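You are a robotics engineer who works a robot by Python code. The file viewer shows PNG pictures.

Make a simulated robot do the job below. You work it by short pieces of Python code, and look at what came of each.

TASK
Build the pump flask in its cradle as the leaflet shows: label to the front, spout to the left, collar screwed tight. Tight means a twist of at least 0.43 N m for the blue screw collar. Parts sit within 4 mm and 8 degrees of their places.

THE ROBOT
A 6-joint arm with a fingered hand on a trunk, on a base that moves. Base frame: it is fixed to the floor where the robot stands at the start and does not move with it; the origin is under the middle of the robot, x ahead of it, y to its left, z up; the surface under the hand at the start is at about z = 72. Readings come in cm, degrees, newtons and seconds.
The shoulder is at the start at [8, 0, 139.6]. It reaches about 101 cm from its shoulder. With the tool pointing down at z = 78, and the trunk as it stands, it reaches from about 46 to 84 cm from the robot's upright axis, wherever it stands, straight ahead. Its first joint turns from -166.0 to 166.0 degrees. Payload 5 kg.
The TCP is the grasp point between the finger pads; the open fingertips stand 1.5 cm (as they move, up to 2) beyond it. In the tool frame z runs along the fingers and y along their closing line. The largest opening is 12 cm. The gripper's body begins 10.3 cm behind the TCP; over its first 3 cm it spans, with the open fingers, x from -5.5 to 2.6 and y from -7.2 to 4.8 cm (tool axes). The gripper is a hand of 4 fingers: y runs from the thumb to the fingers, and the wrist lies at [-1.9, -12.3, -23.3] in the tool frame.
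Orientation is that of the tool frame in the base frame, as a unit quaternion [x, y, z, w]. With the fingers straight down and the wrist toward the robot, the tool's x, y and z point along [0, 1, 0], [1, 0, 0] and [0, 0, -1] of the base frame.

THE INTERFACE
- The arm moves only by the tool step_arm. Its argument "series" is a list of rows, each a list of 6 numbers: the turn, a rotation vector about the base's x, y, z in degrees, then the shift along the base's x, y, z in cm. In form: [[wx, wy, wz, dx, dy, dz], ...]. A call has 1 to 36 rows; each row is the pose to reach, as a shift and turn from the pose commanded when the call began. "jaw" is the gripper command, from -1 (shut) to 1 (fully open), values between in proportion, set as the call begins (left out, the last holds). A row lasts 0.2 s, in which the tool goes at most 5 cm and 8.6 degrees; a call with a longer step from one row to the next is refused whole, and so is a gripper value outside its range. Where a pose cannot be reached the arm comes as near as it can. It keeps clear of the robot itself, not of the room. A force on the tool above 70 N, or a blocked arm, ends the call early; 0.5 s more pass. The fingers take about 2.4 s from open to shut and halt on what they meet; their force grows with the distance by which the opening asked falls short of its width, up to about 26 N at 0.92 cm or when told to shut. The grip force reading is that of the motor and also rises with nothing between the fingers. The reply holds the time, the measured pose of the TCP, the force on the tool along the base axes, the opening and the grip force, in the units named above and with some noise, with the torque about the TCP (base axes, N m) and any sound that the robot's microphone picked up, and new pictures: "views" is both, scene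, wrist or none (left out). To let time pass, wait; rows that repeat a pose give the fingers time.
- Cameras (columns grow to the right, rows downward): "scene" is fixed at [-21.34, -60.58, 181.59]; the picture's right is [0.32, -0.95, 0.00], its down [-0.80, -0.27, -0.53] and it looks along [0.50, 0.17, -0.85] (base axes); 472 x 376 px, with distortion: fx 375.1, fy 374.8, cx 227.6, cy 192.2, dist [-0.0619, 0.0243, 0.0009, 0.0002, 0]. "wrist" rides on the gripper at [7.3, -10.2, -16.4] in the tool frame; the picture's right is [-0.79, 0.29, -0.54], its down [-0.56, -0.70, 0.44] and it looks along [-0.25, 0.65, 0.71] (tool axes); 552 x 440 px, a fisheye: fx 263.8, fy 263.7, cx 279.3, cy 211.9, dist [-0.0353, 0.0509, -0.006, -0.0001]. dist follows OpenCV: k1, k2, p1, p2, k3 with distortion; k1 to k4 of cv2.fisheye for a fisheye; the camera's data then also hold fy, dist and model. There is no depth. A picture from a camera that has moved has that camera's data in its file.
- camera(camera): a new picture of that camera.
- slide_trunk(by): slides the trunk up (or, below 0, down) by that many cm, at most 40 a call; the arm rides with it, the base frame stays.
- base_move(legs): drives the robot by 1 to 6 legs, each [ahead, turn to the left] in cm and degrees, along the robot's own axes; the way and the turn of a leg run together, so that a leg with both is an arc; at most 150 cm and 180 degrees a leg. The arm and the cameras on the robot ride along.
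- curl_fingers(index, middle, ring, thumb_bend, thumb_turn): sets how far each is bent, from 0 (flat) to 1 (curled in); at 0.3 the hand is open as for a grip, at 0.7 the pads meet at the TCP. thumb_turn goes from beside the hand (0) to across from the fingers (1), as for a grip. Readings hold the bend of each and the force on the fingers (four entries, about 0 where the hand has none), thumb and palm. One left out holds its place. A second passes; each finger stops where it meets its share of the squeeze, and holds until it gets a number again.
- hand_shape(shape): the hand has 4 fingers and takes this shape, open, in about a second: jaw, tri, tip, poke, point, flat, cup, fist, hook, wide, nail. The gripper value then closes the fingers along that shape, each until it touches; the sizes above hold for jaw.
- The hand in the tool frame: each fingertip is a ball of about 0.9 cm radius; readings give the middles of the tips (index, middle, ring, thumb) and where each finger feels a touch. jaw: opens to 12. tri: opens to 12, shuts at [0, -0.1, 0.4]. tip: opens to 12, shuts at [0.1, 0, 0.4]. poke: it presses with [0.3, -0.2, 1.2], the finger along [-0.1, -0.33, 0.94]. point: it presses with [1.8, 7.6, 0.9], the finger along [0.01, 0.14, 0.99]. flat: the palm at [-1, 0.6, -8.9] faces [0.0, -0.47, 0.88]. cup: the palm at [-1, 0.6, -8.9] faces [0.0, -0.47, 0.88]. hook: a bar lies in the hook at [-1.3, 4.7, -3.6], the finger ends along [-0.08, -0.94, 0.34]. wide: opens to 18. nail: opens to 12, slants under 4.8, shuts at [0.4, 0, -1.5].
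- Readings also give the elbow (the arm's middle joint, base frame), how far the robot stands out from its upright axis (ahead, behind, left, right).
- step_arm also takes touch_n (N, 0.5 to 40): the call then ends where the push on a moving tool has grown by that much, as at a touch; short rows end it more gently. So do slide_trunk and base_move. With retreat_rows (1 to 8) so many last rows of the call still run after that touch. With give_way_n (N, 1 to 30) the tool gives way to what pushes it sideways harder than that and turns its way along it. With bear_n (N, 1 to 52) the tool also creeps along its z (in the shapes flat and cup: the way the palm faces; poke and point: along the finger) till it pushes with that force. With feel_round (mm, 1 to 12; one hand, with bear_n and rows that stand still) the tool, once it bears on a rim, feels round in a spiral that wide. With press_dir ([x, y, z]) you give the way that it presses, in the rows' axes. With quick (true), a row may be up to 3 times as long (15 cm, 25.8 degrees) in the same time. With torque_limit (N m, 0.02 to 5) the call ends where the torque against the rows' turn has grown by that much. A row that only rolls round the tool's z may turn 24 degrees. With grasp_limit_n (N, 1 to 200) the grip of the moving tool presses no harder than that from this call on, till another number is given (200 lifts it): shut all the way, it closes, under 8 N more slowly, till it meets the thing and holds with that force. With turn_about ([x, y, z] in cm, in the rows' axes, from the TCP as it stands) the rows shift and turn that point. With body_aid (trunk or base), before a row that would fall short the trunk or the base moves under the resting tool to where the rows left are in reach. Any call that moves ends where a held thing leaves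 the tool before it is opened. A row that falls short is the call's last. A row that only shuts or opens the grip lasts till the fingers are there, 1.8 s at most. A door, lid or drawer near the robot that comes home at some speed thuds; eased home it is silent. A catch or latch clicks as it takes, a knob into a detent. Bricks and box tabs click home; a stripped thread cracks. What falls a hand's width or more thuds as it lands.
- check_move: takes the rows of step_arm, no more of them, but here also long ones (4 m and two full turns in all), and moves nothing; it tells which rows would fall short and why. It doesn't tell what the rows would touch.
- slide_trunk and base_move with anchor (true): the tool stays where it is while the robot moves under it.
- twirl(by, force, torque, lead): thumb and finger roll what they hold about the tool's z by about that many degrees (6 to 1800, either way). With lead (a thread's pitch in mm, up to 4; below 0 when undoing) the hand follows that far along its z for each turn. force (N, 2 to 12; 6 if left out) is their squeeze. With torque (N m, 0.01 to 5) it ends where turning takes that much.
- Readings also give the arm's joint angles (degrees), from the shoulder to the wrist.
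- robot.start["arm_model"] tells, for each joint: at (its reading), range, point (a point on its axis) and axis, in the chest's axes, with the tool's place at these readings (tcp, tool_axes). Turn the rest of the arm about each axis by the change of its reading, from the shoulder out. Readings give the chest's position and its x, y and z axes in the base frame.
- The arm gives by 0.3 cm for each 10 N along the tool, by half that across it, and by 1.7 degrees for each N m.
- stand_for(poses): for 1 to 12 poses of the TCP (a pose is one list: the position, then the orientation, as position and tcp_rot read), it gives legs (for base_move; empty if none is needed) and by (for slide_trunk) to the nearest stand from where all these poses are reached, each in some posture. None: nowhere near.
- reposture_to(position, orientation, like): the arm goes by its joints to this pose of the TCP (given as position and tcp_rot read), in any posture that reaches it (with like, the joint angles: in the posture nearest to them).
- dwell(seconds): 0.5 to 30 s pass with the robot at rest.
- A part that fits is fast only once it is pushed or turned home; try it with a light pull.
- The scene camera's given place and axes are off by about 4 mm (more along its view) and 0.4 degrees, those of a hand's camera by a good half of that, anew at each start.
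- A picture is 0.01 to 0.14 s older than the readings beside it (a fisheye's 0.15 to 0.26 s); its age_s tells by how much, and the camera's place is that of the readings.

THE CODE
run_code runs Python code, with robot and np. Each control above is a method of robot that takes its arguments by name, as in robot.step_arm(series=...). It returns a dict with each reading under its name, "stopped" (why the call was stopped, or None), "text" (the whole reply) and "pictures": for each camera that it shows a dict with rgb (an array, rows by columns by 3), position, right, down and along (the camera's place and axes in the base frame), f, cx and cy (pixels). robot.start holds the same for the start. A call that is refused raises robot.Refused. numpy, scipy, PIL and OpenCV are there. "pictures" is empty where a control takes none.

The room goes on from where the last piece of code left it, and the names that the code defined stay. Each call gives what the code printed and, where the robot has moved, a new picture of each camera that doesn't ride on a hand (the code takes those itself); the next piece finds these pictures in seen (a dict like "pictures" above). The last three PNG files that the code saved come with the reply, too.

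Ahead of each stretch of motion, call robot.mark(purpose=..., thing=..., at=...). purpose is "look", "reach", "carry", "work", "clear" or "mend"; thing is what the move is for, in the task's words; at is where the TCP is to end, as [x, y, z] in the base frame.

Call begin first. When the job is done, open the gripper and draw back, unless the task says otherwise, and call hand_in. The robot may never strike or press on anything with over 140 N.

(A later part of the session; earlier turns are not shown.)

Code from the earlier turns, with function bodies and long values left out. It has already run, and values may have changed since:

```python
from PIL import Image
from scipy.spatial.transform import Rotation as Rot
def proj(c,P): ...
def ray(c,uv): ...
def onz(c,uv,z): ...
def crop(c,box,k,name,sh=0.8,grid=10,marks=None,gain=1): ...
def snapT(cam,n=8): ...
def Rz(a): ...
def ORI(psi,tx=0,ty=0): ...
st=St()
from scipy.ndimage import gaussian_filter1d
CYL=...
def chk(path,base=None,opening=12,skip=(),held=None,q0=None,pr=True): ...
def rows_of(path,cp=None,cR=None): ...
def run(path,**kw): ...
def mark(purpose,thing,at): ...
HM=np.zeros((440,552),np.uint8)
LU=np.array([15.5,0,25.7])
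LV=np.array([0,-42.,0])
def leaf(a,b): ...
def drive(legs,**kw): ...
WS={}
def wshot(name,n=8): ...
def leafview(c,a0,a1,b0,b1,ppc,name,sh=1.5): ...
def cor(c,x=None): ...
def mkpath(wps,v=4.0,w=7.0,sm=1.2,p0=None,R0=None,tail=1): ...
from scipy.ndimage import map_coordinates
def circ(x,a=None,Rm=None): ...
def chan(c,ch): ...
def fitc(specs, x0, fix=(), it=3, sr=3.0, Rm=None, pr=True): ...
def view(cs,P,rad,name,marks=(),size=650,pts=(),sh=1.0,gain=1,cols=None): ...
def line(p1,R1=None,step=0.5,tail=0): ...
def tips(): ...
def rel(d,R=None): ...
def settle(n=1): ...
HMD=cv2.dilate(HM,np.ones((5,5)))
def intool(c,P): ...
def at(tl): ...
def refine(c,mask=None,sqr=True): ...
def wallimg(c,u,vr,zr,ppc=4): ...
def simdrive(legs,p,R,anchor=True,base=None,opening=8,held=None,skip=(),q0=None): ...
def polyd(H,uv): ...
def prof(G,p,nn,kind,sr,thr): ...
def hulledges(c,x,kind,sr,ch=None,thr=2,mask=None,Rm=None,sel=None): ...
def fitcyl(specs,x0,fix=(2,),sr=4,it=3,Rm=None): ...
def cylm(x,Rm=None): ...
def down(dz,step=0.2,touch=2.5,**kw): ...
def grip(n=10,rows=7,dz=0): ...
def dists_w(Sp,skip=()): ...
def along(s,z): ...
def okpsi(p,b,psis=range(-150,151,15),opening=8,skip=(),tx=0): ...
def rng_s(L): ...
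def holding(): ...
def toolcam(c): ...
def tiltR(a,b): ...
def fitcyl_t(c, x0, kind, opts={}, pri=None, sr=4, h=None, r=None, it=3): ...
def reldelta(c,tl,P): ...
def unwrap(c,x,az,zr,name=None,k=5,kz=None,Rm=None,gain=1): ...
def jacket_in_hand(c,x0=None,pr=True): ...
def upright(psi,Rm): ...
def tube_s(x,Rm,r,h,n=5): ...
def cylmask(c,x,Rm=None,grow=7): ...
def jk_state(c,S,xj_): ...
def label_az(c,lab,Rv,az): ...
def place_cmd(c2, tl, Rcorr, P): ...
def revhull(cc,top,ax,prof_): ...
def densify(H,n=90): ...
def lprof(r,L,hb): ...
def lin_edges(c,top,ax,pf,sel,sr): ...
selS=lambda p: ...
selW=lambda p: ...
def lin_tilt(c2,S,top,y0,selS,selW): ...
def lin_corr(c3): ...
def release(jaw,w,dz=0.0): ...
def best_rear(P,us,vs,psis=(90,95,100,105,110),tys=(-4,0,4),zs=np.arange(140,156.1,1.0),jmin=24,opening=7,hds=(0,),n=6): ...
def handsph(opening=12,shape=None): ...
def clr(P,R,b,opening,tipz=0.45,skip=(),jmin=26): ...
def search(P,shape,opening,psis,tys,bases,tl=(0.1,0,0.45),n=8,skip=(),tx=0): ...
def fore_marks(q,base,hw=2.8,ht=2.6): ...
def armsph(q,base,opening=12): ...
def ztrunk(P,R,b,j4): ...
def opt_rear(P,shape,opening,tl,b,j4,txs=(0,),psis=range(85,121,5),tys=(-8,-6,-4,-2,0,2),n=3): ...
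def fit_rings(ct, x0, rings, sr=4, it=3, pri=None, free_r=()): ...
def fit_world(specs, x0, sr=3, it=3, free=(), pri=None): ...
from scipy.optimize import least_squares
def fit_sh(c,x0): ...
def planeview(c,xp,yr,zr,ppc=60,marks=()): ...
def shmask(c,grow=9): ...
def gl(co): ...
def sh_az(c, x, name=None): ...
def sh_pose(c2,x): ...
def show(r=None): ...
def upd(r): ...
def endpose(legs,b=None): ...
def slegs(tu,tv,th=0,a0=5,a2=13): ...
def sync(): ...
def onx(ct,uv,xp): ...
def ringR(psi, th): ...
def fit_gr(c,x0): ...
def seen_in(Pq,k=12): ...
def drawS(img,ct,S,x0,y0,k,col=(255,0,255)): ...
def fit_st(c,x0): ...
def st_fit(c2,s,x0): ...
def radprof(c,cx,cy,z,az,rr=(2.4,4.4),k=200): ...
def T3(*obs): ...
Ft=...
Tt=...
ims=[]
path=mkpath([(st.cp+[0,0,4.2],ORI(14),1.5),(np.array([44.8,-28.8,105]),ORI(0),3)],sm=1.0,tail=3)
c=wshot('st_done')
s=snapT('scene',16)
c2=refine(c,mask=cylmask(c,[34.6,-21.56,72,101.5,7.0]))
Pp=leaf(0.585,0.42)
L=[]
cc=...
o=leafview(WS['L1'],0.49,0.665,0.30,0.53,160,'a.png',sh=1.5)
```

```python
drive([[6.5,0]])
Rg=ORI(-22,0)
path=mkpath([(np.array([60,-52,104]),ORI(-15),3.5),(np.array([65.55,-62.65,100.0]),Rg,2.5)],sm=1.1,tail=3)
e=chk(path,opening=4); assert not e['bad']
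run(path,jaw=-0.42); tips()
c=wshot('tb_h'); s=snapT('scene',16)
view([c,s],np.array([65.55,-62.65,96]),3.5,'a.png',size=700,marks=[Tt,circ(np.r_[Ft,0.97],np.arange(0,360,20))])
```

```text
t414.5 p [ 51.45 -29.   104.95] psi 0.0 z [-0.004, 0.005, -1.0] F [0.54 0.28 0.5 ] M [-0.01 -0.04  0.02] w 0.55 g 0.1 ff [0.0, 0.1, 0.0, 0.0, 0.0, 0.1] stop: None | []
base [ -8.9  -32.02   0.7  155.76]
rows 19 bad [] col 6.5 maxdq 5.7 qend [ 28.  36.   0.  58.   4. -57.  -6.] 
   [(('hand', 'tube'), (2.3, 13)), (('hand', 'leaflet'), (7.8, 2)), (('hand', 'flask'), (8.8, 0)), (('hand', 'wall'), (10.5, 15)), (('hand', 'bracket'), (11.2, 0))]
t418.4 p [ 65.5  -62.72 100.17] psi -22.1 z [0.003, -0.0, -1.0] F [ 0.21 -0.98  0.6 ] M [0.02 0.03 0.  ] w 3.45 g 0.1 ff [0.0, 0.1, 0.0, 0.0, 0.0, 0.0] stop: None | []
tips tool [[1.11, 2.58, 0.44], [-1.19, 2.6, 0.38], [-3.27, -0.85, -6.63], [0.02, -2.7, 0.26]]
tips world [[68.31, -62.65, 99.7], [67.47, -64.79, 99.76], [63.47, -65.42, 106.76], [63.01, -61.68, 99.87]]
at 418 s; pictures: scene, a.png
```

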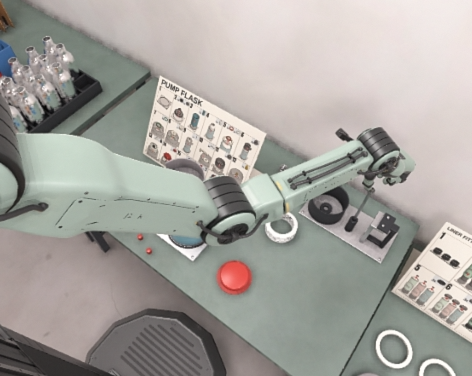

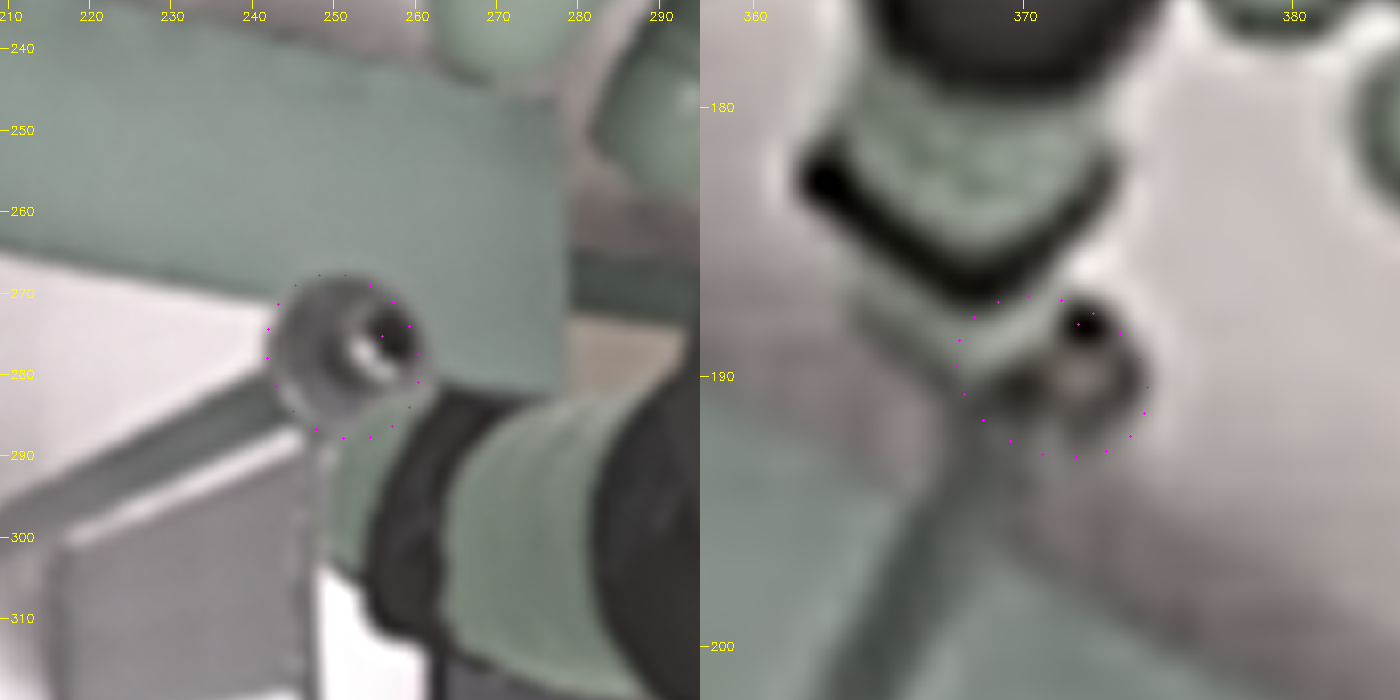

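```python
xf,Ef=fitc([(c,'e+',(-60,200))],[65.56,-62.68,95.8,0.95],fix=(2,),sr=2)
d=reldelta(c,[-0.02,0.2,0.2],xf[:3]); print(d)
run(mkpath([(st.cp+d,st.cR,1.2)],sm=0.8,tail=3)); tips()
c1=wshot('tb_g')
xf2,Ef2=fitc([(c1,'e',(-20,200))],xf,fix=(2,3),sr=2); print(intool(c1,xf2).round(2))
xf3,Ef3=fitc([(c,'e+',(-60,200)),(c1,'e',(-20,200))],xf,sr=2); print(intool(c1,xf3).round(2))
view([c1,snapT('scene',12)],xf[:3],3.5,'a.png',size=700,marks=[circ(xf2,np.arange(0,360,15))])
```

```text
circle [65.457, -62.723, 95.8, 1.037] [(53, 0.25)]
[-0.23  0.07 -4.1 ]
t420.3 p [ 65.36 -62.58  95.88] psi -22.1 z [0.003, -0.0, -1.0] F [-0.35 -0.22 -0.5 ] M [-0.01 -0.03  0.02] w 3.45 g 0.0 ff [0.0, 0.1, 0.1, 0.1, 0.0, 0.0] stop: None | []
tips tool [[1.11, 2.58, 0.44], [-1.19, 2.6, 0.38], [-3.27, -0.85, -6.63], [0.02, -2.7, 0.26]]
tips world [[68.13, -62.5, 95.46], [67.29, -64.64, 95.52], [63.3, -65.27, 102.52], [62.83, -61.54, 95.62]]
circle [65.467, -62.58, 95.8, 1.037] [(55, 0.33)]
[0.04 0.17 0.1 ]
circle [65.467, -62.709, 95.798, 1.054] [(53, 0.35), (52, 0.29)]
[-0.08  0.22  0.11]
at 420 s; pictures: scene, a.png
```

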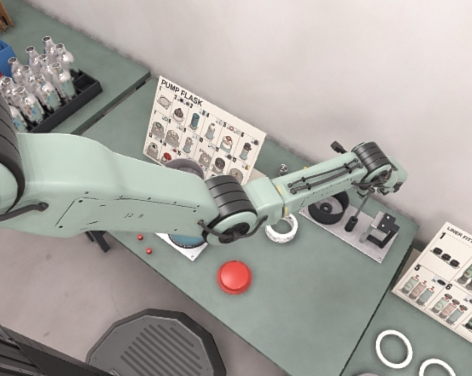

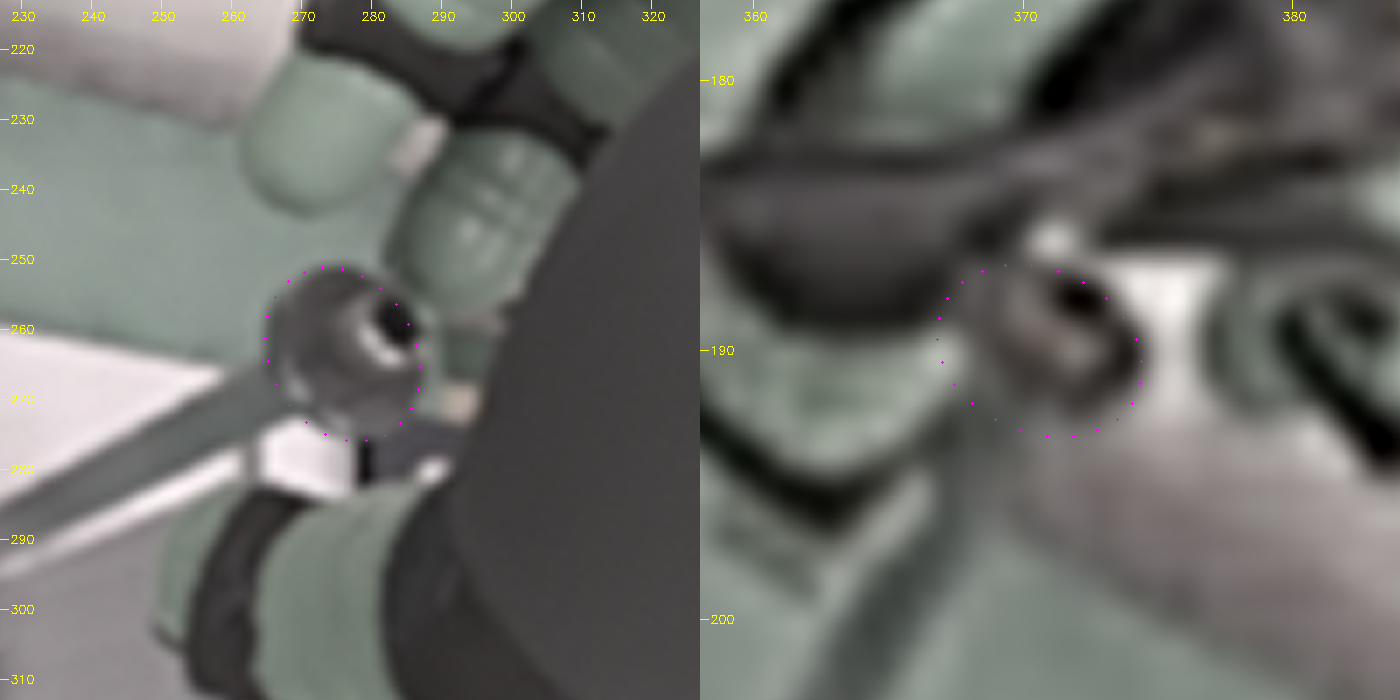

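```python
grip(5,rows=5,dz=0.08)
c=wshot('tb_c')
view([toolcam(c1),toolcam(c)],np.array([0,0.2,1.0]),4,'a.png',size=700)
```

```text
t422.6 p [ 65.35 -62.5   96.01] psi -22.1 z [0.003, -0.0, -1.0] F [-1.04 -0.02 -0.1 ] M [-0.02 -0.01 -0.02] w 1.15 g 5.5 ff [2.0, 2.8, 0.0, 0.1, 4.7, 0.0] stop: None | []
tips tool [[1.12, 1.33, 0.53], [-1.04, 1.45, 0.52], [-3.26, -0.76, -7.48], [0.01, -1.68, 0.38]]
tips world [[67.0, -61.99, 95.54], [66.3, -64.04, 95.55], [63.4, -65.27, 103.54], [63.8, -61.9, 95.68]]
touch [[0.66, 0.79, 0.39], [-0.67, 0.93, 0.44], None, [0.0, -0.82, 0.29]] meanF [0.07, 0.27, 0.08]
at 423 s; pictures: scene, a.png
```

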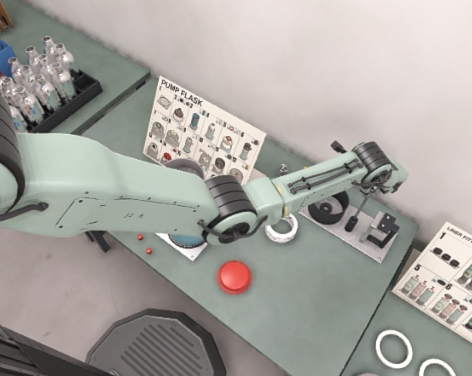

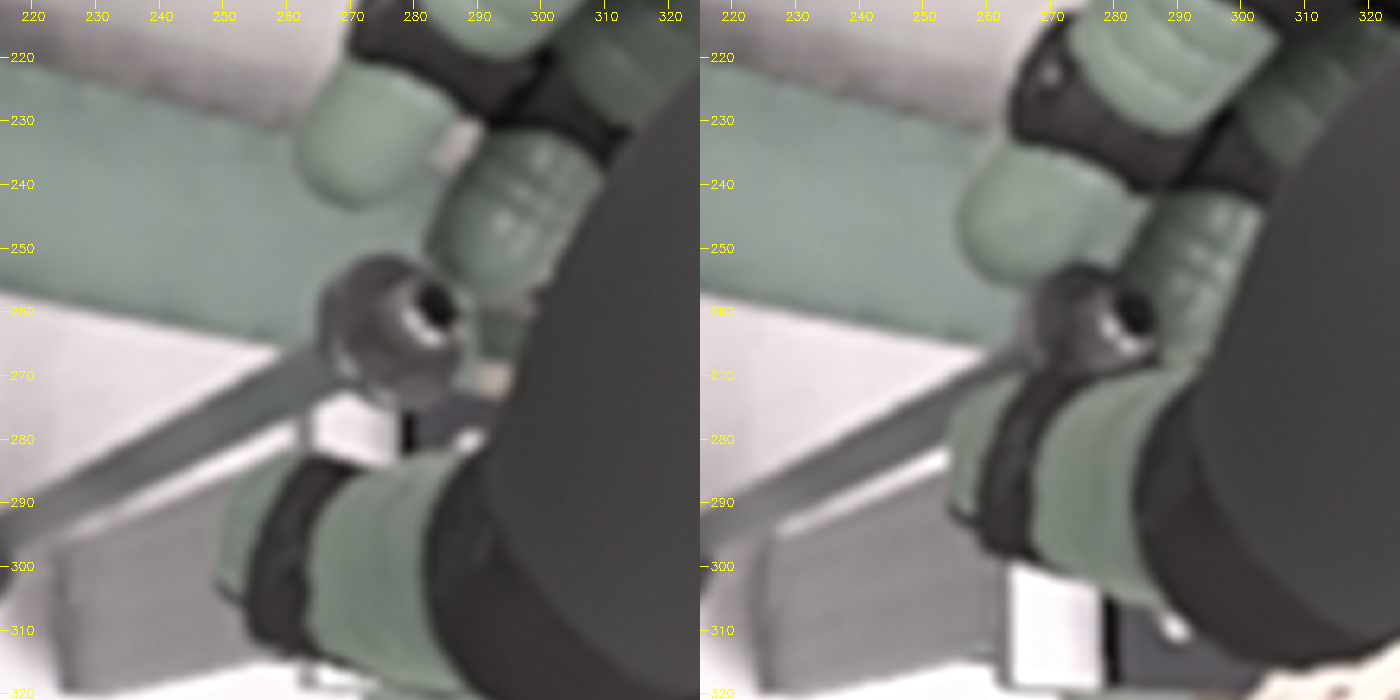

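```python
mark('carry','riser tube',[34.5,-21.55,100])
run(mkpath([(st.cp+[0,0,1.2],st.cR,0.5),(st.cp+[0,0,10],st.cR,1.5)],sm=1.0,tail=3)); holding(); tips()
c=wshot('tb_l'); s=snapT('scene',16)
view([c,s],at([0,0,13]),14,'a.png',size=700,marks=[np.array([at([0,0.15,z]) for z in np.arange(0,24.1,1)])])
```

```text
t425.7 p [ 65.44 -62.56 105.93] psi -22.1 z [0.003, -0.0, -1.0] F [-0.29 -0.73 -0.7 ] M [0. 0. 0.] w 1.0 g 5.0 ff [2.1, 2.6, 0.1, 0.0, 4.5, 0.0] stop: None | []
touch [[0.73, 0.8, 0.48], [-0.77, 0.87, 0.35], None, [0.08, -0.89, 0.38]] w 1.0 ff [2.1, 2.6, 0.1, 0.0, 4.5, 0.0]
tips tool [[1.12, 1.33, 0.53], [-1.04, 1.45, 0.52], [-3.28, -0.58, -7.53], [0.08, -1.7, 0.39]]
tips world [[67.1, -61.99, 105.39], [66.4, -64.04, 105.4], [63.65, -65.35, 113.45], [63.9, -61.82, 105.53]]
at 426 s; pictures: scene, a.png
```

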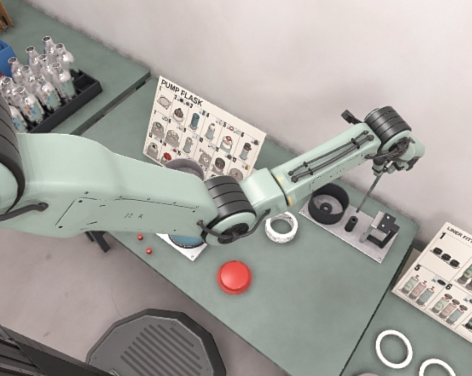

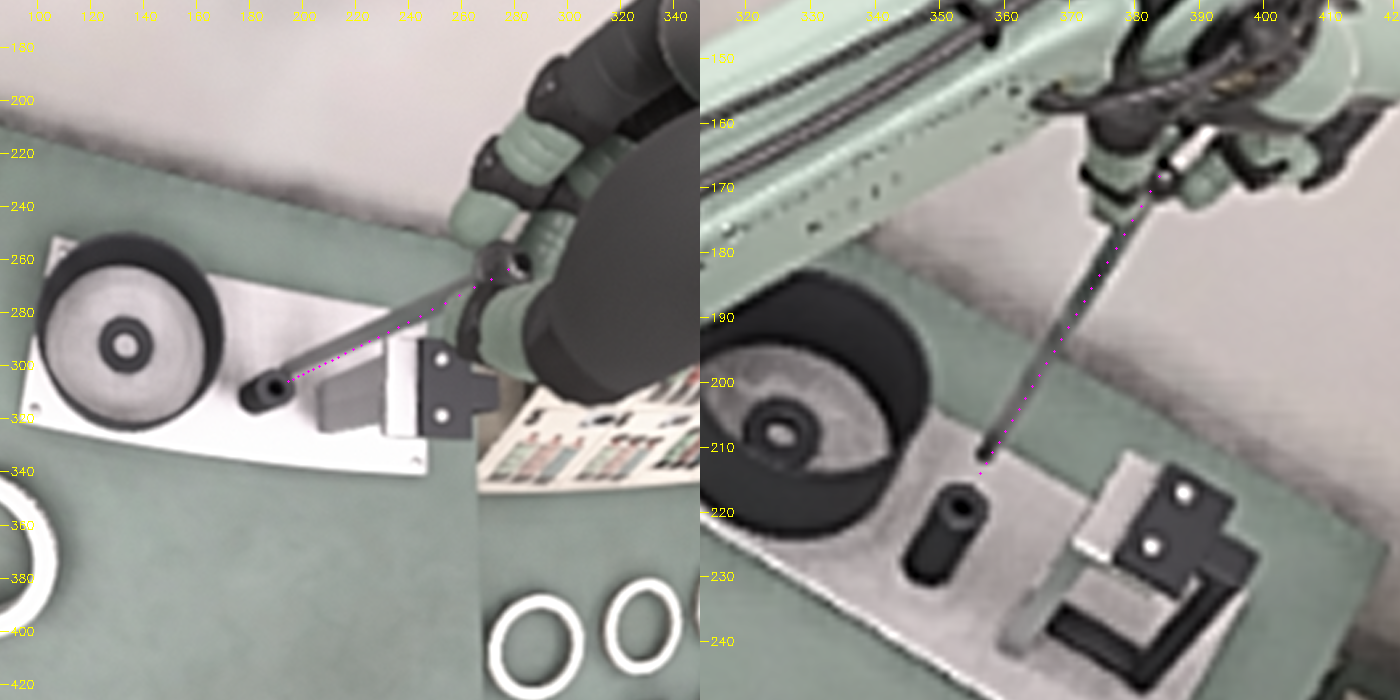

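```python
CYL.pop('tube'); HELD=[[0,0.15,z,0.45] for z in np.arange(1,23.6,1.0)]+[[0,0.15,23.3,0.45]]
legs=[[-23.0,24.0]]; be=endpose(legs); print(be)
loc=(np.array([34.5,-21.55,126.5])-[be[0],be[1],0])@Rz(be[2]); pt=np.r_[st.base[:2],0]+Rz(st.base[2])@loc; print(loc,pt)
path=mkpath([(st.cp+[-0.5,1,6],ORI(-21),2.5),(pt,ORI(-12),2.5)],sm=1.6,tail=1)
e=chk(path,opening=2,held=HELD); print(e['Q'][:,5].min()); print(robot.check_move(series=rows_of(path))['text'][:100])
simdrive(legs,pt,ORI(-12),anchor=False,opening=2,held=HELD,q0=e['q']);
```

```text
[-30.91 -37.11  24.7 ]
[ 65.93 -13.2  126.5 ] [ 57.45 -44.48 126.5 ]
rows 18 bad [] col 8.0 maxdq 4.3 qend [  15.   33.    0.  114.    2. -110.   -1.] 
   [(('held', 'handle'), (2.1, 0)), (('held', 'holder'), (4.8, 0)), (('held', 'table'), (10.5, 0)), (('hand', 'wall'), (11.2, 0)), (('held', 'leaflet'), (15.4, 17))]
-109.53462801104729
every row is in reach
fingertips at the last pose, as now bent (base frame): [[42.6, -59.6, 126.0], 
end [-30.9 -37.1  24.7 155.8] tcp [ 34.5 -21.6 126.5] psi 12 bad 0 col 8.1 legs 20.5 mj 0 q [  15.   33.    0.  114.    2. -110.   -1.] [(('held', 'flask'), 1.3), (('held', 'bracket'), 5.2), (('held', 'leaflet'), 12.7), (('arm', 'flask'), 18.8)]
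at 426 s; pictures: scene
```

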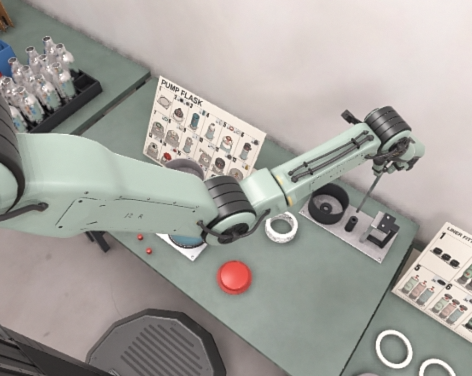

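```python
run(path); holding()
r=drive(legs); holding(); settle()
c=wshot('tb_p'); s=snapT('scene',16)
view([c,s],np.array([34.5,-21.5,106]),14,'a.png',size=700,marks=[np.array([at([0,0.15,z]) for z in np.arange(0,23.7,1)])])
```

```text
t429.4 p [ 57.49 -44.49 126.25] psi -12.0 z [0.001, -0.001, -1.0] F [-0.63 -0.31  0.2 ] M [-0.03 -0.02 -0.01] w 1.01 g 4.8 ff [2.6, 2.9, 0.0, 0.0, 4.9, 0.1] stop: None | []
touch [[0.6, 0.81, 0.43], [-0.71, 0.95, 0.41], None, [0.09, -0.77, 0.37]] w 1.01 ff [2.6, 2.9, 0.0, 0.0, 4.9, 0.1]
t431.9 p [ 34.35 -20.8  126.38] psi 12.6 z [0.003, 0.001, -1.0] F [ 0.12 -1.01  0.6 ] M [-0.01 -0.01 -0.03] w 1.02 g 4.3 ff [2.5, 2.9, 0.1, 0.1, 4.8, 0.0] stop: None | []
base [-31.01 -37.17  25.   155.67]
touch [[0.54, 0.83, 0.36], [-0.7, 0.89, 0.41], None, [0.01, -0.84, 0.37]] w 1.02 ff [2.5, 2.9, 0.1, 0.1, 4.8, 0.0]
at 432 s; pictures: scene, a.png
```

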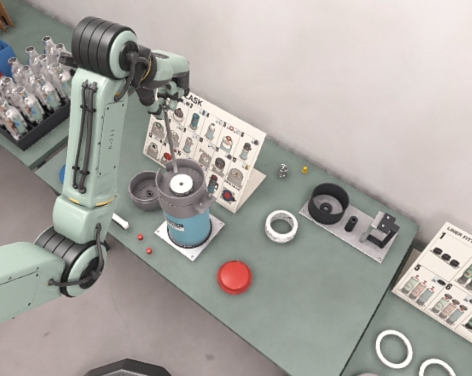

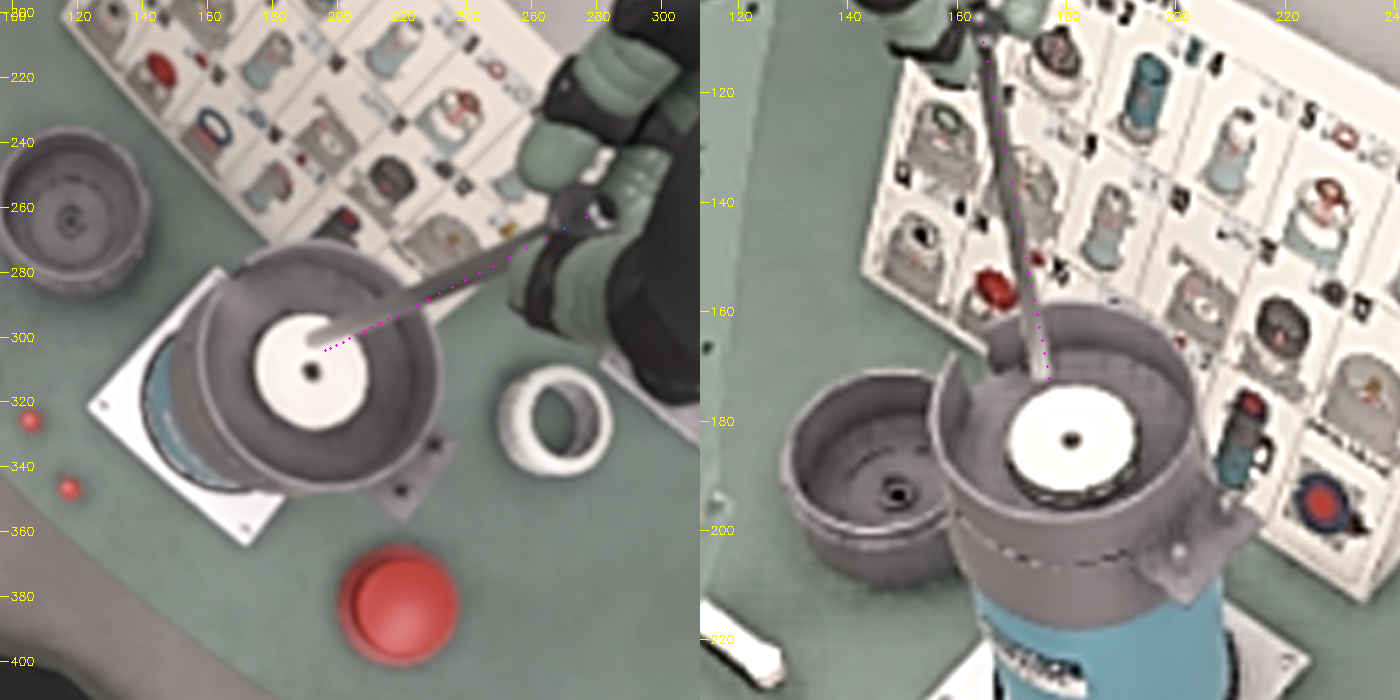

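```python
HOLE=np.array([34.47,-21.56,99.0])
def anchor_cam(c,P,uv):
    # shift a picture's camera sideways so that P lands on pixel uv (returns a camera for use with cor())
    cc=cor(c); D=ray(cc,np.array(uv,float))[0]; t=(P-cc['position'])@D
    d=dict(c); d['position']=c['position']+(P-(cc['position']+D*t)); return d
def holefit(c,arc):
    xf,Ef=fitc([(c,'e-',arc)],[HOLE[0],HOLE[1],99.0,3.03],fix=(2,),sr=3,pr=False); return xf
def rod_edges(c,A,B,ts,r=0.39,sr=2.0):
    cc=cor(c); G=chan(c,None); out=[]; ax=(B-A)/np.linalg.norm(B-A)
    for t in ts:
        P=A+(B-A)*t; nrm=np.cross(ax,P-cc['position']); nrm/=np.linalg.norm(nrm)
        for sg in (1,-1):
            uv=proj(cc,P+sg*r*nrm); n2=uv-proj(cc,P); n2/=np.linalg.norm(n2); tt=np.array([-n2[1],n2[0]])
            ss=np.arange(-sr-2,sr+2.01,0.125); pts=uv+ss[:,None,None]*n2+np.array([-1,0,1.])[None,:,None]*tt*0.7
            pr_=map_coordinates(G,[pts[...,1],pts[...,0]],order=1).mean(1); f=abs(gaussian_filter1d(pr_,4,order=1)*8)
            m=abs(ss)<=sr; i=np.argmax(np.where(m,f,-1))
            if f[i]>5 and f[i]>=f[i-1] and f[i]>=f[i+1]: out.append(np.r_[uv+ss[i]*n2,sg])
    return np.array(out)
def fit_rod(cams,A,B,trs,it=4):
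    A=np.array(A,float);B=np.array(B,float); y=np.array([0,0,0,0]+[0.39]*len(cams),float)
    for k in range(it):
        A1=A+[y[0],y[1],0];B1=B+[y[2],y[3],0]
        Es=[rod_edges(c,A1,B1,np.linspace(t0,t1,50),r=y[4+j],sr=1.6 if k<2 else 1.0) for j,(c,(t0,t1)) in enumerate(zip(cams,trs))]
        def f(y):
            A1=A+[y[0],y[1],0];B1=B+[y[2],y[3],0]; ax=(B1-A1)/np.linalg.norm(B1-A1); o=[]
            for j,(c,Ee) in enumerate(zip(cams,Es)):
                cc=cor(c); D=ray(cc,Ee[:,:2]); nn=np.cross(ax,D); nn/=np.linalg.norm(nn,axis=1)[:,None]
                o.append(((cc['position']-A1)@nn.T)-Ee[:,2]*y[4+j])
            return np.concatenate(o)
        y=least_squares(f,y,loss='cauchy',f_scale=0.03).x
    print('rod',y.round(3).tolist(),[len(e) for e in Es],np.median(abs(f(y))).round(3))
    return A+[y[0],y[1],0],B+[y[2],y[3],0],[(c,e[:,:2]) for c,e in zip(cams,Es)]
def tube_state(c,s,A0,B0,arcw=(0,360),arcs=(0,360)):
    xw=holefit(c,arcw); xs=holefit(s,arcs); print('hole wrist',xw.round(2),'scene',xs.round(2))
    ca=anchor_cam(c,HOLE,proj(cor(c),xw[:3])); sa=anchor_cam(s,HOLE,proj(cor(s),xs[:3]))
    A1,B1,E=fit_rod([ca,sa],A0,B0,[(0.03,0.8),(0.03,0.85)])
    ax=(B1-A1)/np.linalg.norm(B1-A1); at99=A1+ax*(99-A1[2])/ax[2]
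    print('tip',A1.round(2),'axis',ax.round(4).tolist(),'tip-hole',(A1-HOLE).round(2),'line at hole',(at99-HOLE).round(2)); return A1,B1,ca,sa,E
Tp=T3((c,(191.5,301.5)),(s,(175.5,172.3)))
A1,B1,ca,sa,E=tube_state(c,s,Tp,at([0.1,0.15,0.3]))
view([ca,sa],np.array([34.5,-21.5,102]),6,'a.png',size=700,marks=[A1+(B1-A1)*np.linspace(0,1,24)[:,None],HOLE],pts=E)
```

```text
[ 34.52 -20.11 102.62] [0.22, 0.14]
hole wrist [ 34.43 -21.53  99.     3.06] scene [ 34.51 -21.5   99.     3.02]
rod [0.088, 0.008, -0.064, -0.123, 0.41, 0.437] [85, 92] 0.03
tip [ 34.61 -20.1  102.62] axis [-0.0126, -0.0311, 0.9994] tip-hole [0.14 1.46 3.62] line at hole [0.18 1.57 0.  ]
at 432 s; pictures: a.png
```

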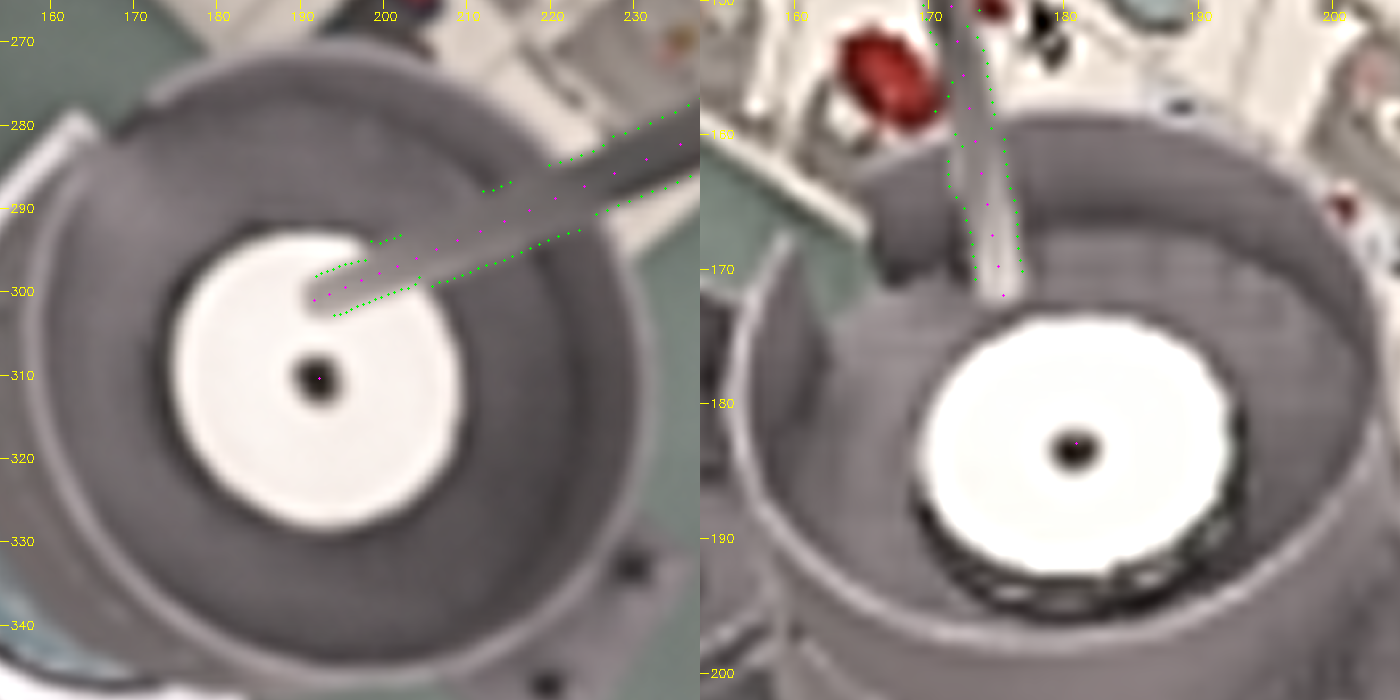

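```python
def blob(c,uv,rad=4.5):
    G=chan(c,None); Y,X=np.mgrid[:G.shape[0],:G.shape[1]]; uv=np.array(uv,float)
    for k in range(3):
        m=np.hypot(X-uv[0],Y-uv[1])<rad; w=np.clip(np.percentile(G[m],90)-G,0,None)*m; uv=np.array([(w*X).sum(),(w*Y).sum()])/w.sum()
    return uv
HUS=blob(s,(180.8,183.5),4); huw=blob(c,(192.2,310.8),5); print(HUS,huw,proj(cor(ca),HOLE),proj(cor(sa),HOLE))
DW=huw-proj(cor(ca),HOLE)
def tube_state(c,s,A0,B0,arcw=(0,360)):
    xw=holefit(c,arcw); print('hole wrist',xw.round(2))
    ca=anchor_cam(c,HOLE,proj(cor(c),xw[:3])+DW*0.5); sa=anchor_cam(s,HOLE,HUS)
    A1,B1,E=fit_rod([ca,sa],A0,B0,[(0.03,0.8),(0.03,0.85)])
    ax=(B1-A1)/np.linalg.norm(B1-A1); at99=A1+ax*(99-A1[2])/ax[2]
    print('tip',A1.round(2),'axis',ax.round(4).tolist(),'tip-hole',(A1-HOLE).round(2),'line at hole',(at99-HOLE).round(2)); return A1,B1,ca,sa,E
A1,B1,ca,sa,E=tube_state(c,s,A1,B1); LT=np.linalg.norm(B1-A1); print(LT)
def tube_cmd(A1,B1,zt,rot=True):
    ax=(B1-A1)/np.linalg.norm(B1-A1); Rc=Rot.align_vectors([[0,0,1.]],[ax])[0].as_matrix() if rot else np.eye(3)
    tipn=B1+Rc@(A1-B1); return st.cp+(np.r_[HOLE[:2],zt]-tipn),Rc@st.cR
P2,R2=tube_cmd(A1,B1,99.7); print(P2)
run(mkpath([(P2+[0,0,1.0],R2,0.8),(P2,R2,0.6)],sm=1.0,w=1,tail=4)); holding()
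c=wshot('tb_p2',12); s=snapT('scene',16)
A1,B1,ca,sa,E=tube_state(c,s,np.r_[HOLE[:2],99.7],np.r_[HOLE[:2],99.7+LT],arcw=(0,300))
view([ca,sa],np.array([34.5,-21.5,100]),4.5,'a.png',size=700,marks=[A1+(B1-A1)*np.linspace(0,1,24)[:,None],HOLE],pts=E)
```

```text
[180.83 183.49] [192.15 310.62] [192.25 310.35] [180.91 182.9 ]
hole wrist [ 34.43 -21.53  99.     3.06]
rod [0.061, -0.009, 0.056, -0.005, 0.412, 0.434] [84, 90] 0.029
tip [ 34.67 -20.11 102.62] axis [-0.0128, -0.0309, 0.9994] tip-hole [0.2  1.45 3.62] line at hole [0.25 1.56 0.  ]
23.543603686104053
[ 34.45 -21.53 123.47]
t434.9 p [ 34.42 -21.53 123.49] psi 12.6 z [-0.004, -0.032, -0.999] F [-0.48 -0.47  0.8 ] M [-0.03  0.02  0.01] w 1.22 g 4.6 ff [2.6, 2.8, 0.0, 0.1, 4.5, 0.0] stop: None | []
touch [[0.62, 0.78, 0.36], [-0.83, 0.99, 0.41], None, [0.0, -0.88, 0.33]] w 1.22 ff [2.6, 2.8, 0.0, 0.1, 4.5, 0.0]
hole wrist [ 34.49 -21.42  99.     3.04]
rod [-0.532, 0.087, 0.042, -0.049, 0.417, 0.425] [86, 93] 0.032
tip [ 33.94 -21.47  99.7 ] axis [0.0244, -0.0058, 0.9997] tip-hole [-0.53  0.09  0.7 ] line at hole [-0.55  0.09  0.  ]
at 435 s; pictures: scene, a.png
```

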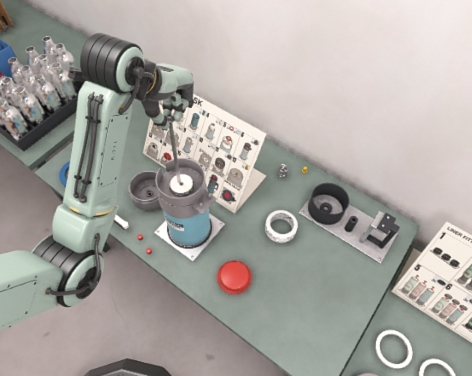

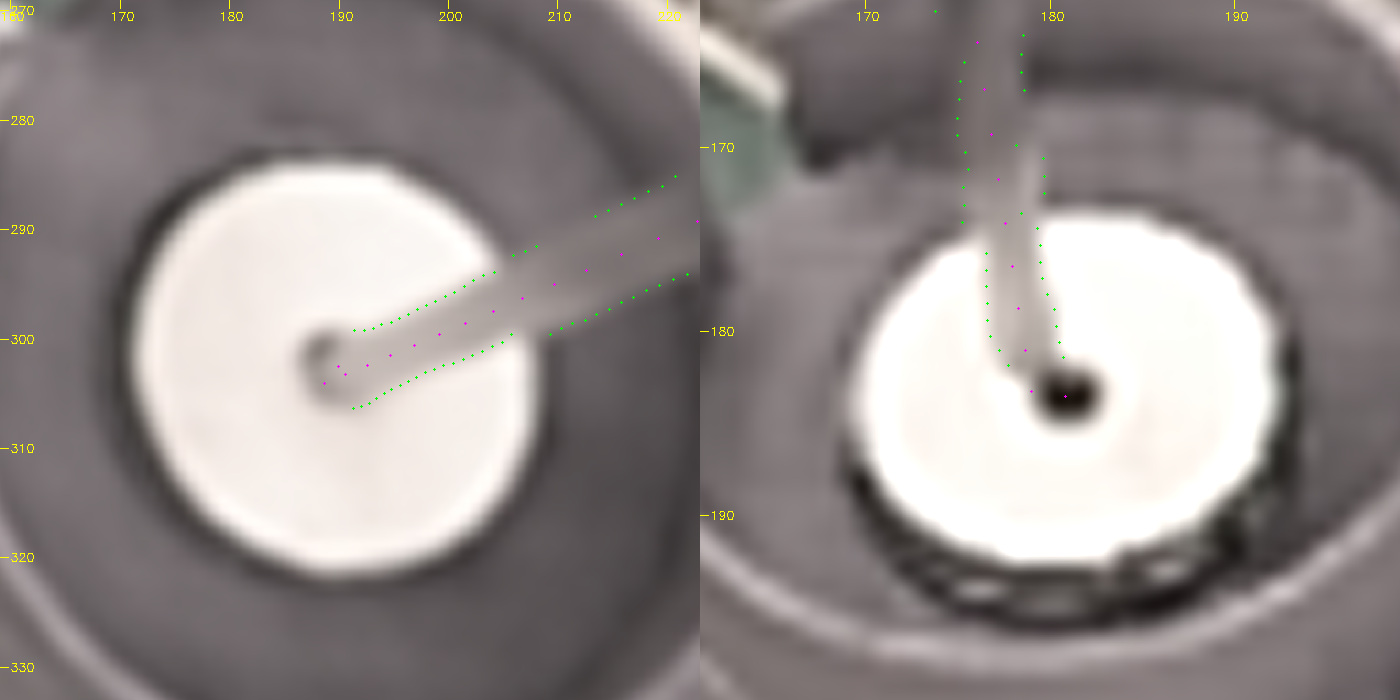

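```python
dv=np.r_[HOLE[:2]-A1[:2],-0.35]
run(mkpath([(st.cp+dv,st.cR,0.25)],sm=0.8,tail=4)); holding()
c=wshot('tb_p3',12); s=snapT('scene',16)
A1,B1,ca,sa,E=tube_state(c,s,A1+dv+[0,0,0.3],B1+dv,arcw=(0,300))
view([ca,sa],np.array([34.5,-21.5,100]),3.5,'a.png',size=700,marks=[A1+(B1-A1)*np.linspace(0,1,24)[:,None],circ(np.r_[HOLE,0.48],np.arange(0,360,30))],pts=E)
```

```text
t436.8 p [ 34.83 -21.6  123.07] psi 12.6 z [-0.004, -0.032, -0.999] F [-0.13 -0.57 -0.3 ] M [ 0.01  0.01 -0.05] w 1.22 g 5.0 ff [2.4, 3.0, 0.1, 0.0, 4.6, 0.0] stop: None | []
touch [[0.59, 0.76, 0.35], [-0.81, 0.89, 0.35], None, [0.03, -0.76, 0.33]] w 1.22 ff [2.4, 3.0, 0.1, 0.0, 4.6, 0.0]
hole wrist [ 34.4  -21.28  99.     3.04]
rod [0.044, 0.057, -0.011, -0.01, 0.427, 0.44] [92, 83] 0.031
tip [ 34.51 -21.5   99.65] axis [0.0223, -0.0087, 0.9997] tip-hole [0.04 0.06 0.65] line at hole [0.03 0.06 0.  ]
at 437 s; pictures: scene, a.png
```

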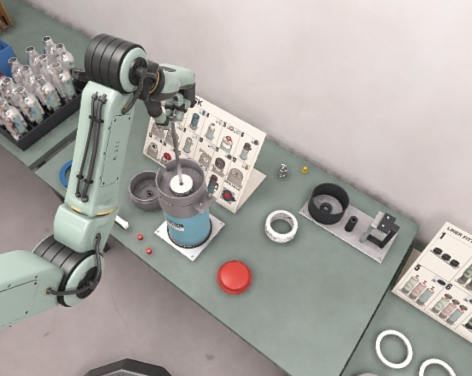

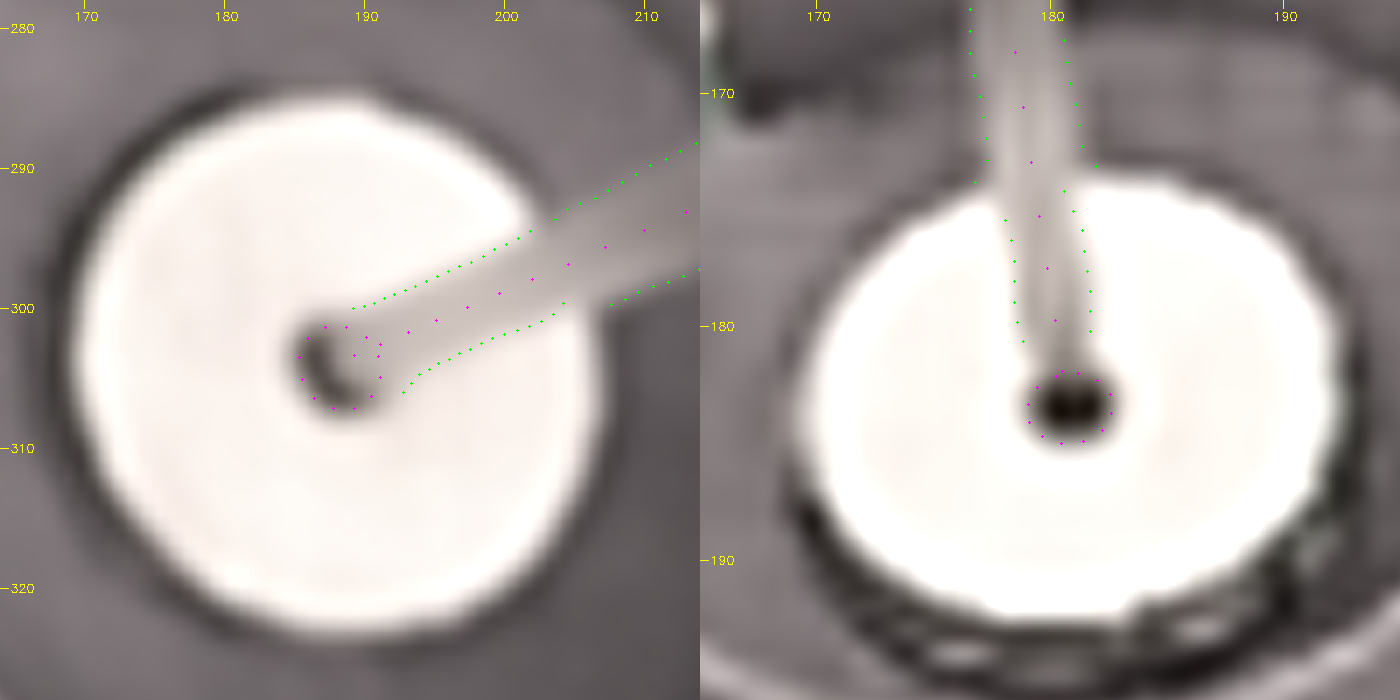

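```python
import inspect
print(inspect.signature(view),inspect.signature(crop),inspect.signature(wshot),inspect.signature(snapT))
c=wshot('t9',12); s=snapT('scene',16)
A1,B1,ca,sa,E=tube_state(c,s,A1,B1,arcw=(0,300))
view([c,s],HOLE+[0,0,1],4,'v.png')
```

```text
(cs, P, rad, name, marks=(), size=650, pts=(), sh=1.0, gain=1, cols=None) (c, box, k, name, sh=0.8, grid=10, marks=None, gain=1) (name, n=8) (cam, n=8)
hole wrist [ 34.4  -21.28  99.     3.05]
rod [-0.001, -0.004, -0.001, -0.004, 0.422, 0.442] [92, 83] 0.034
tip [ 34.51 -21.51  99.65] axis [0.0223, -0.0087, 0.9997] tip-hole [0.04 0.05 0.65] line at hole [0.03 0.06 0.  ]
at 437 s; pictures: v.png
```

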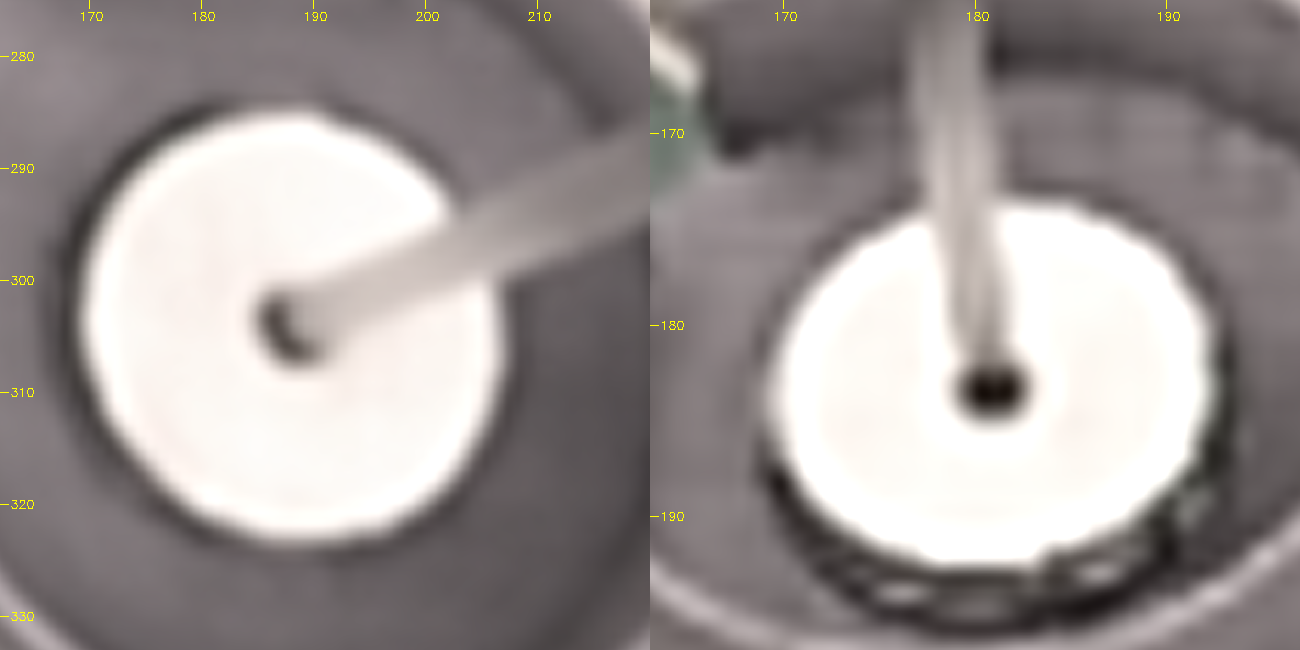

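```python
mark('carry','riser tube',[34.3,-21.45,100.7])
p0=st.cp.copy()
path=[(p0+np.array([-0.03,-0.05,-0.2]),st.cR)]+[(p0+np.array([-0.03,-0.05,-0.2-0.2*i]),st.cR) for i in range(1,11)]
r=run(path,touch_n=2.0)
print(st.r.get('touch'),st.r['finger forces'])
c=wshot('t10',8); s=snapT('scene',12)
view([c,s],HOLE+[0,0,1],4,'v.png')
print(tips())
```

```text
t439.5 p [ 34.67 -21.57 120.9 ] psi 12.6 z [-0.004, -0.032, -0.999] F [ 0.44  0.25 -1.2 ] M [-0.02  0.03  0.01] w 1.22 g 5.1 ff [2.5, 3.0, 0.1, 0.0, 4.6, 0.1] stop: None | []
[[0.68, 0.78, 0.38], [-0.8, 0.85, 0.37], None, [-0.09, -0.79, 0.36]] [2.5, 3.0, 0.1, 0.0, 4.6, 0.1]
tips tool [[1.04, 1.29, 0.47], [-1.04, 1.45, 0.52], [-3.28, -0.58, -7.53], [0.12, -1.55, 0.27]]
tips world [[35.77, -20.26, 120.37], [36.39, -22.26, 120.38], [34.94, -24.63, 128.51], [33.21, -21.78, 120.63]]
[[ 35.77 -20.26 120.37]
 [ 36.39 -22.26 120.38]
 [ 34.94 -24.63 128.51]
 [ 33.21 -21.78 120.63]]
at 440 s; pictures: scene, v.png
```

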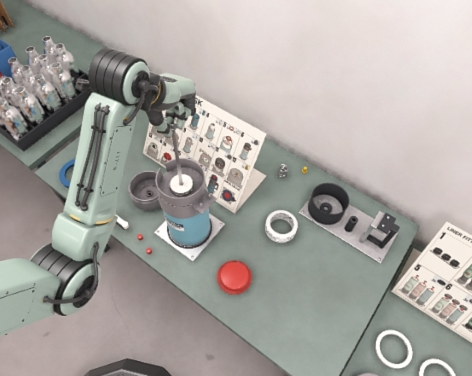

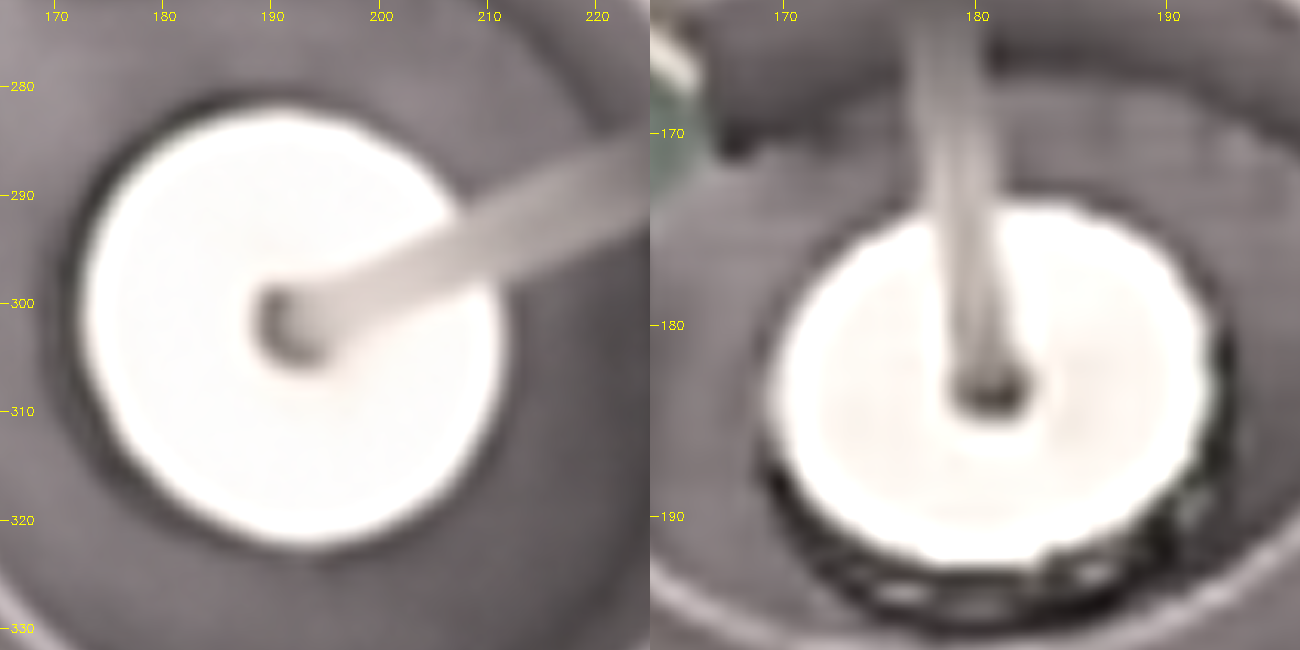

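```python
ca=anchor_cam(c,HOLE,proj(cor(c),holefit(c,(0,300))[:3])+DW*0.5); sa=anchor_cam(s,HOLE,HUS)
A2,B2,E=fit_rod([ca,sa],A1+[-0.1,0,-0.2],B1+[-0.16,0.03,-2.17],[(0.08,0.8),(0.08,0.85)])
print(A2,B2,(B2-A2)/np.linalg.norm(B2-A2), 'B2-tcp',B2-st.p)
ax=(B2-A2)/np.linalg.norm(B2-A2)
Rc=Rot.align_vectors([[0,0,1.]],[ax])[0].as_matrix()
d=np.r_[HOLE[:2]-B2[:2],0]
print(d,np.degrees(Rot.from_matrix(Rc).as_rotvec()))
pe=st.cp+d+[0,0,102.2-st.p[2]]; Re=Rc@st.cR
path=line(pe,Re,step=0.55)
print(len(path)); chk(path,skip=('flask','bracket'))
```

```text
rod [0.057, -0.065, -0.025, 0.006, 0.412, 0.418] [91, 88] 0.031
[ 34.47 -21.57  99.45] [ 34.85 -21.67 120.72] [ 0.02 -0.    1.  ] B2-tcp [ 0.17 -0.1  -0.18]
[-0.38  0.11  0.  ] [-0.27 -1.01  0.  ]
35
rows 35 bad [] col 7.1 maxdq 0.9 qend [ 15.  15.   0.  96.  -0. -73.  -3.] 
   [(('hand', 'leaflet'), (18.6, 34)), (('hand', 'head'), (24.8, 34)), (('hand', 'leafbase'), (26.2, 34)), (('hand', 'table'), (28.8, 34)), (('hand', 'button'), (29.3, 34))]
at 440 s; pictures: none, as the robot has not moved
```

```python
r=run(path,touch_n=2.5)
c=wshot('t11',8); s=snapT('scene',12)
view([c,s],HOLE+[0,0,1],7,'v.png')
T=tips()
```

```text
t447.4 p [ 34.58 -21.53 102.3 ] psi 12.6 z [0.002, -0.033, -0.999] F [-0.92 -0.09 -0.3 ] M [ 0.03 -0.02  0.01] w 1.1 g 4.5 ff [2.8, 3.4, 0.0, 0.0, 5.1, 0.0] stop: None | []
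tips tool [[1.04, 1.29, 0.47], [-1.04, 1.48, 0.39], [-3.28, -0.58, -7.53], [0.08, -1.55, 0.38]]
tips world [[35.55, -20.19, 101.77], [36.2, -22.17, 101.92], [34.66, -24.55, 109.92], [32.99, -21.75, 101.91]]
at 447 s; pictures: scene, v.png
```

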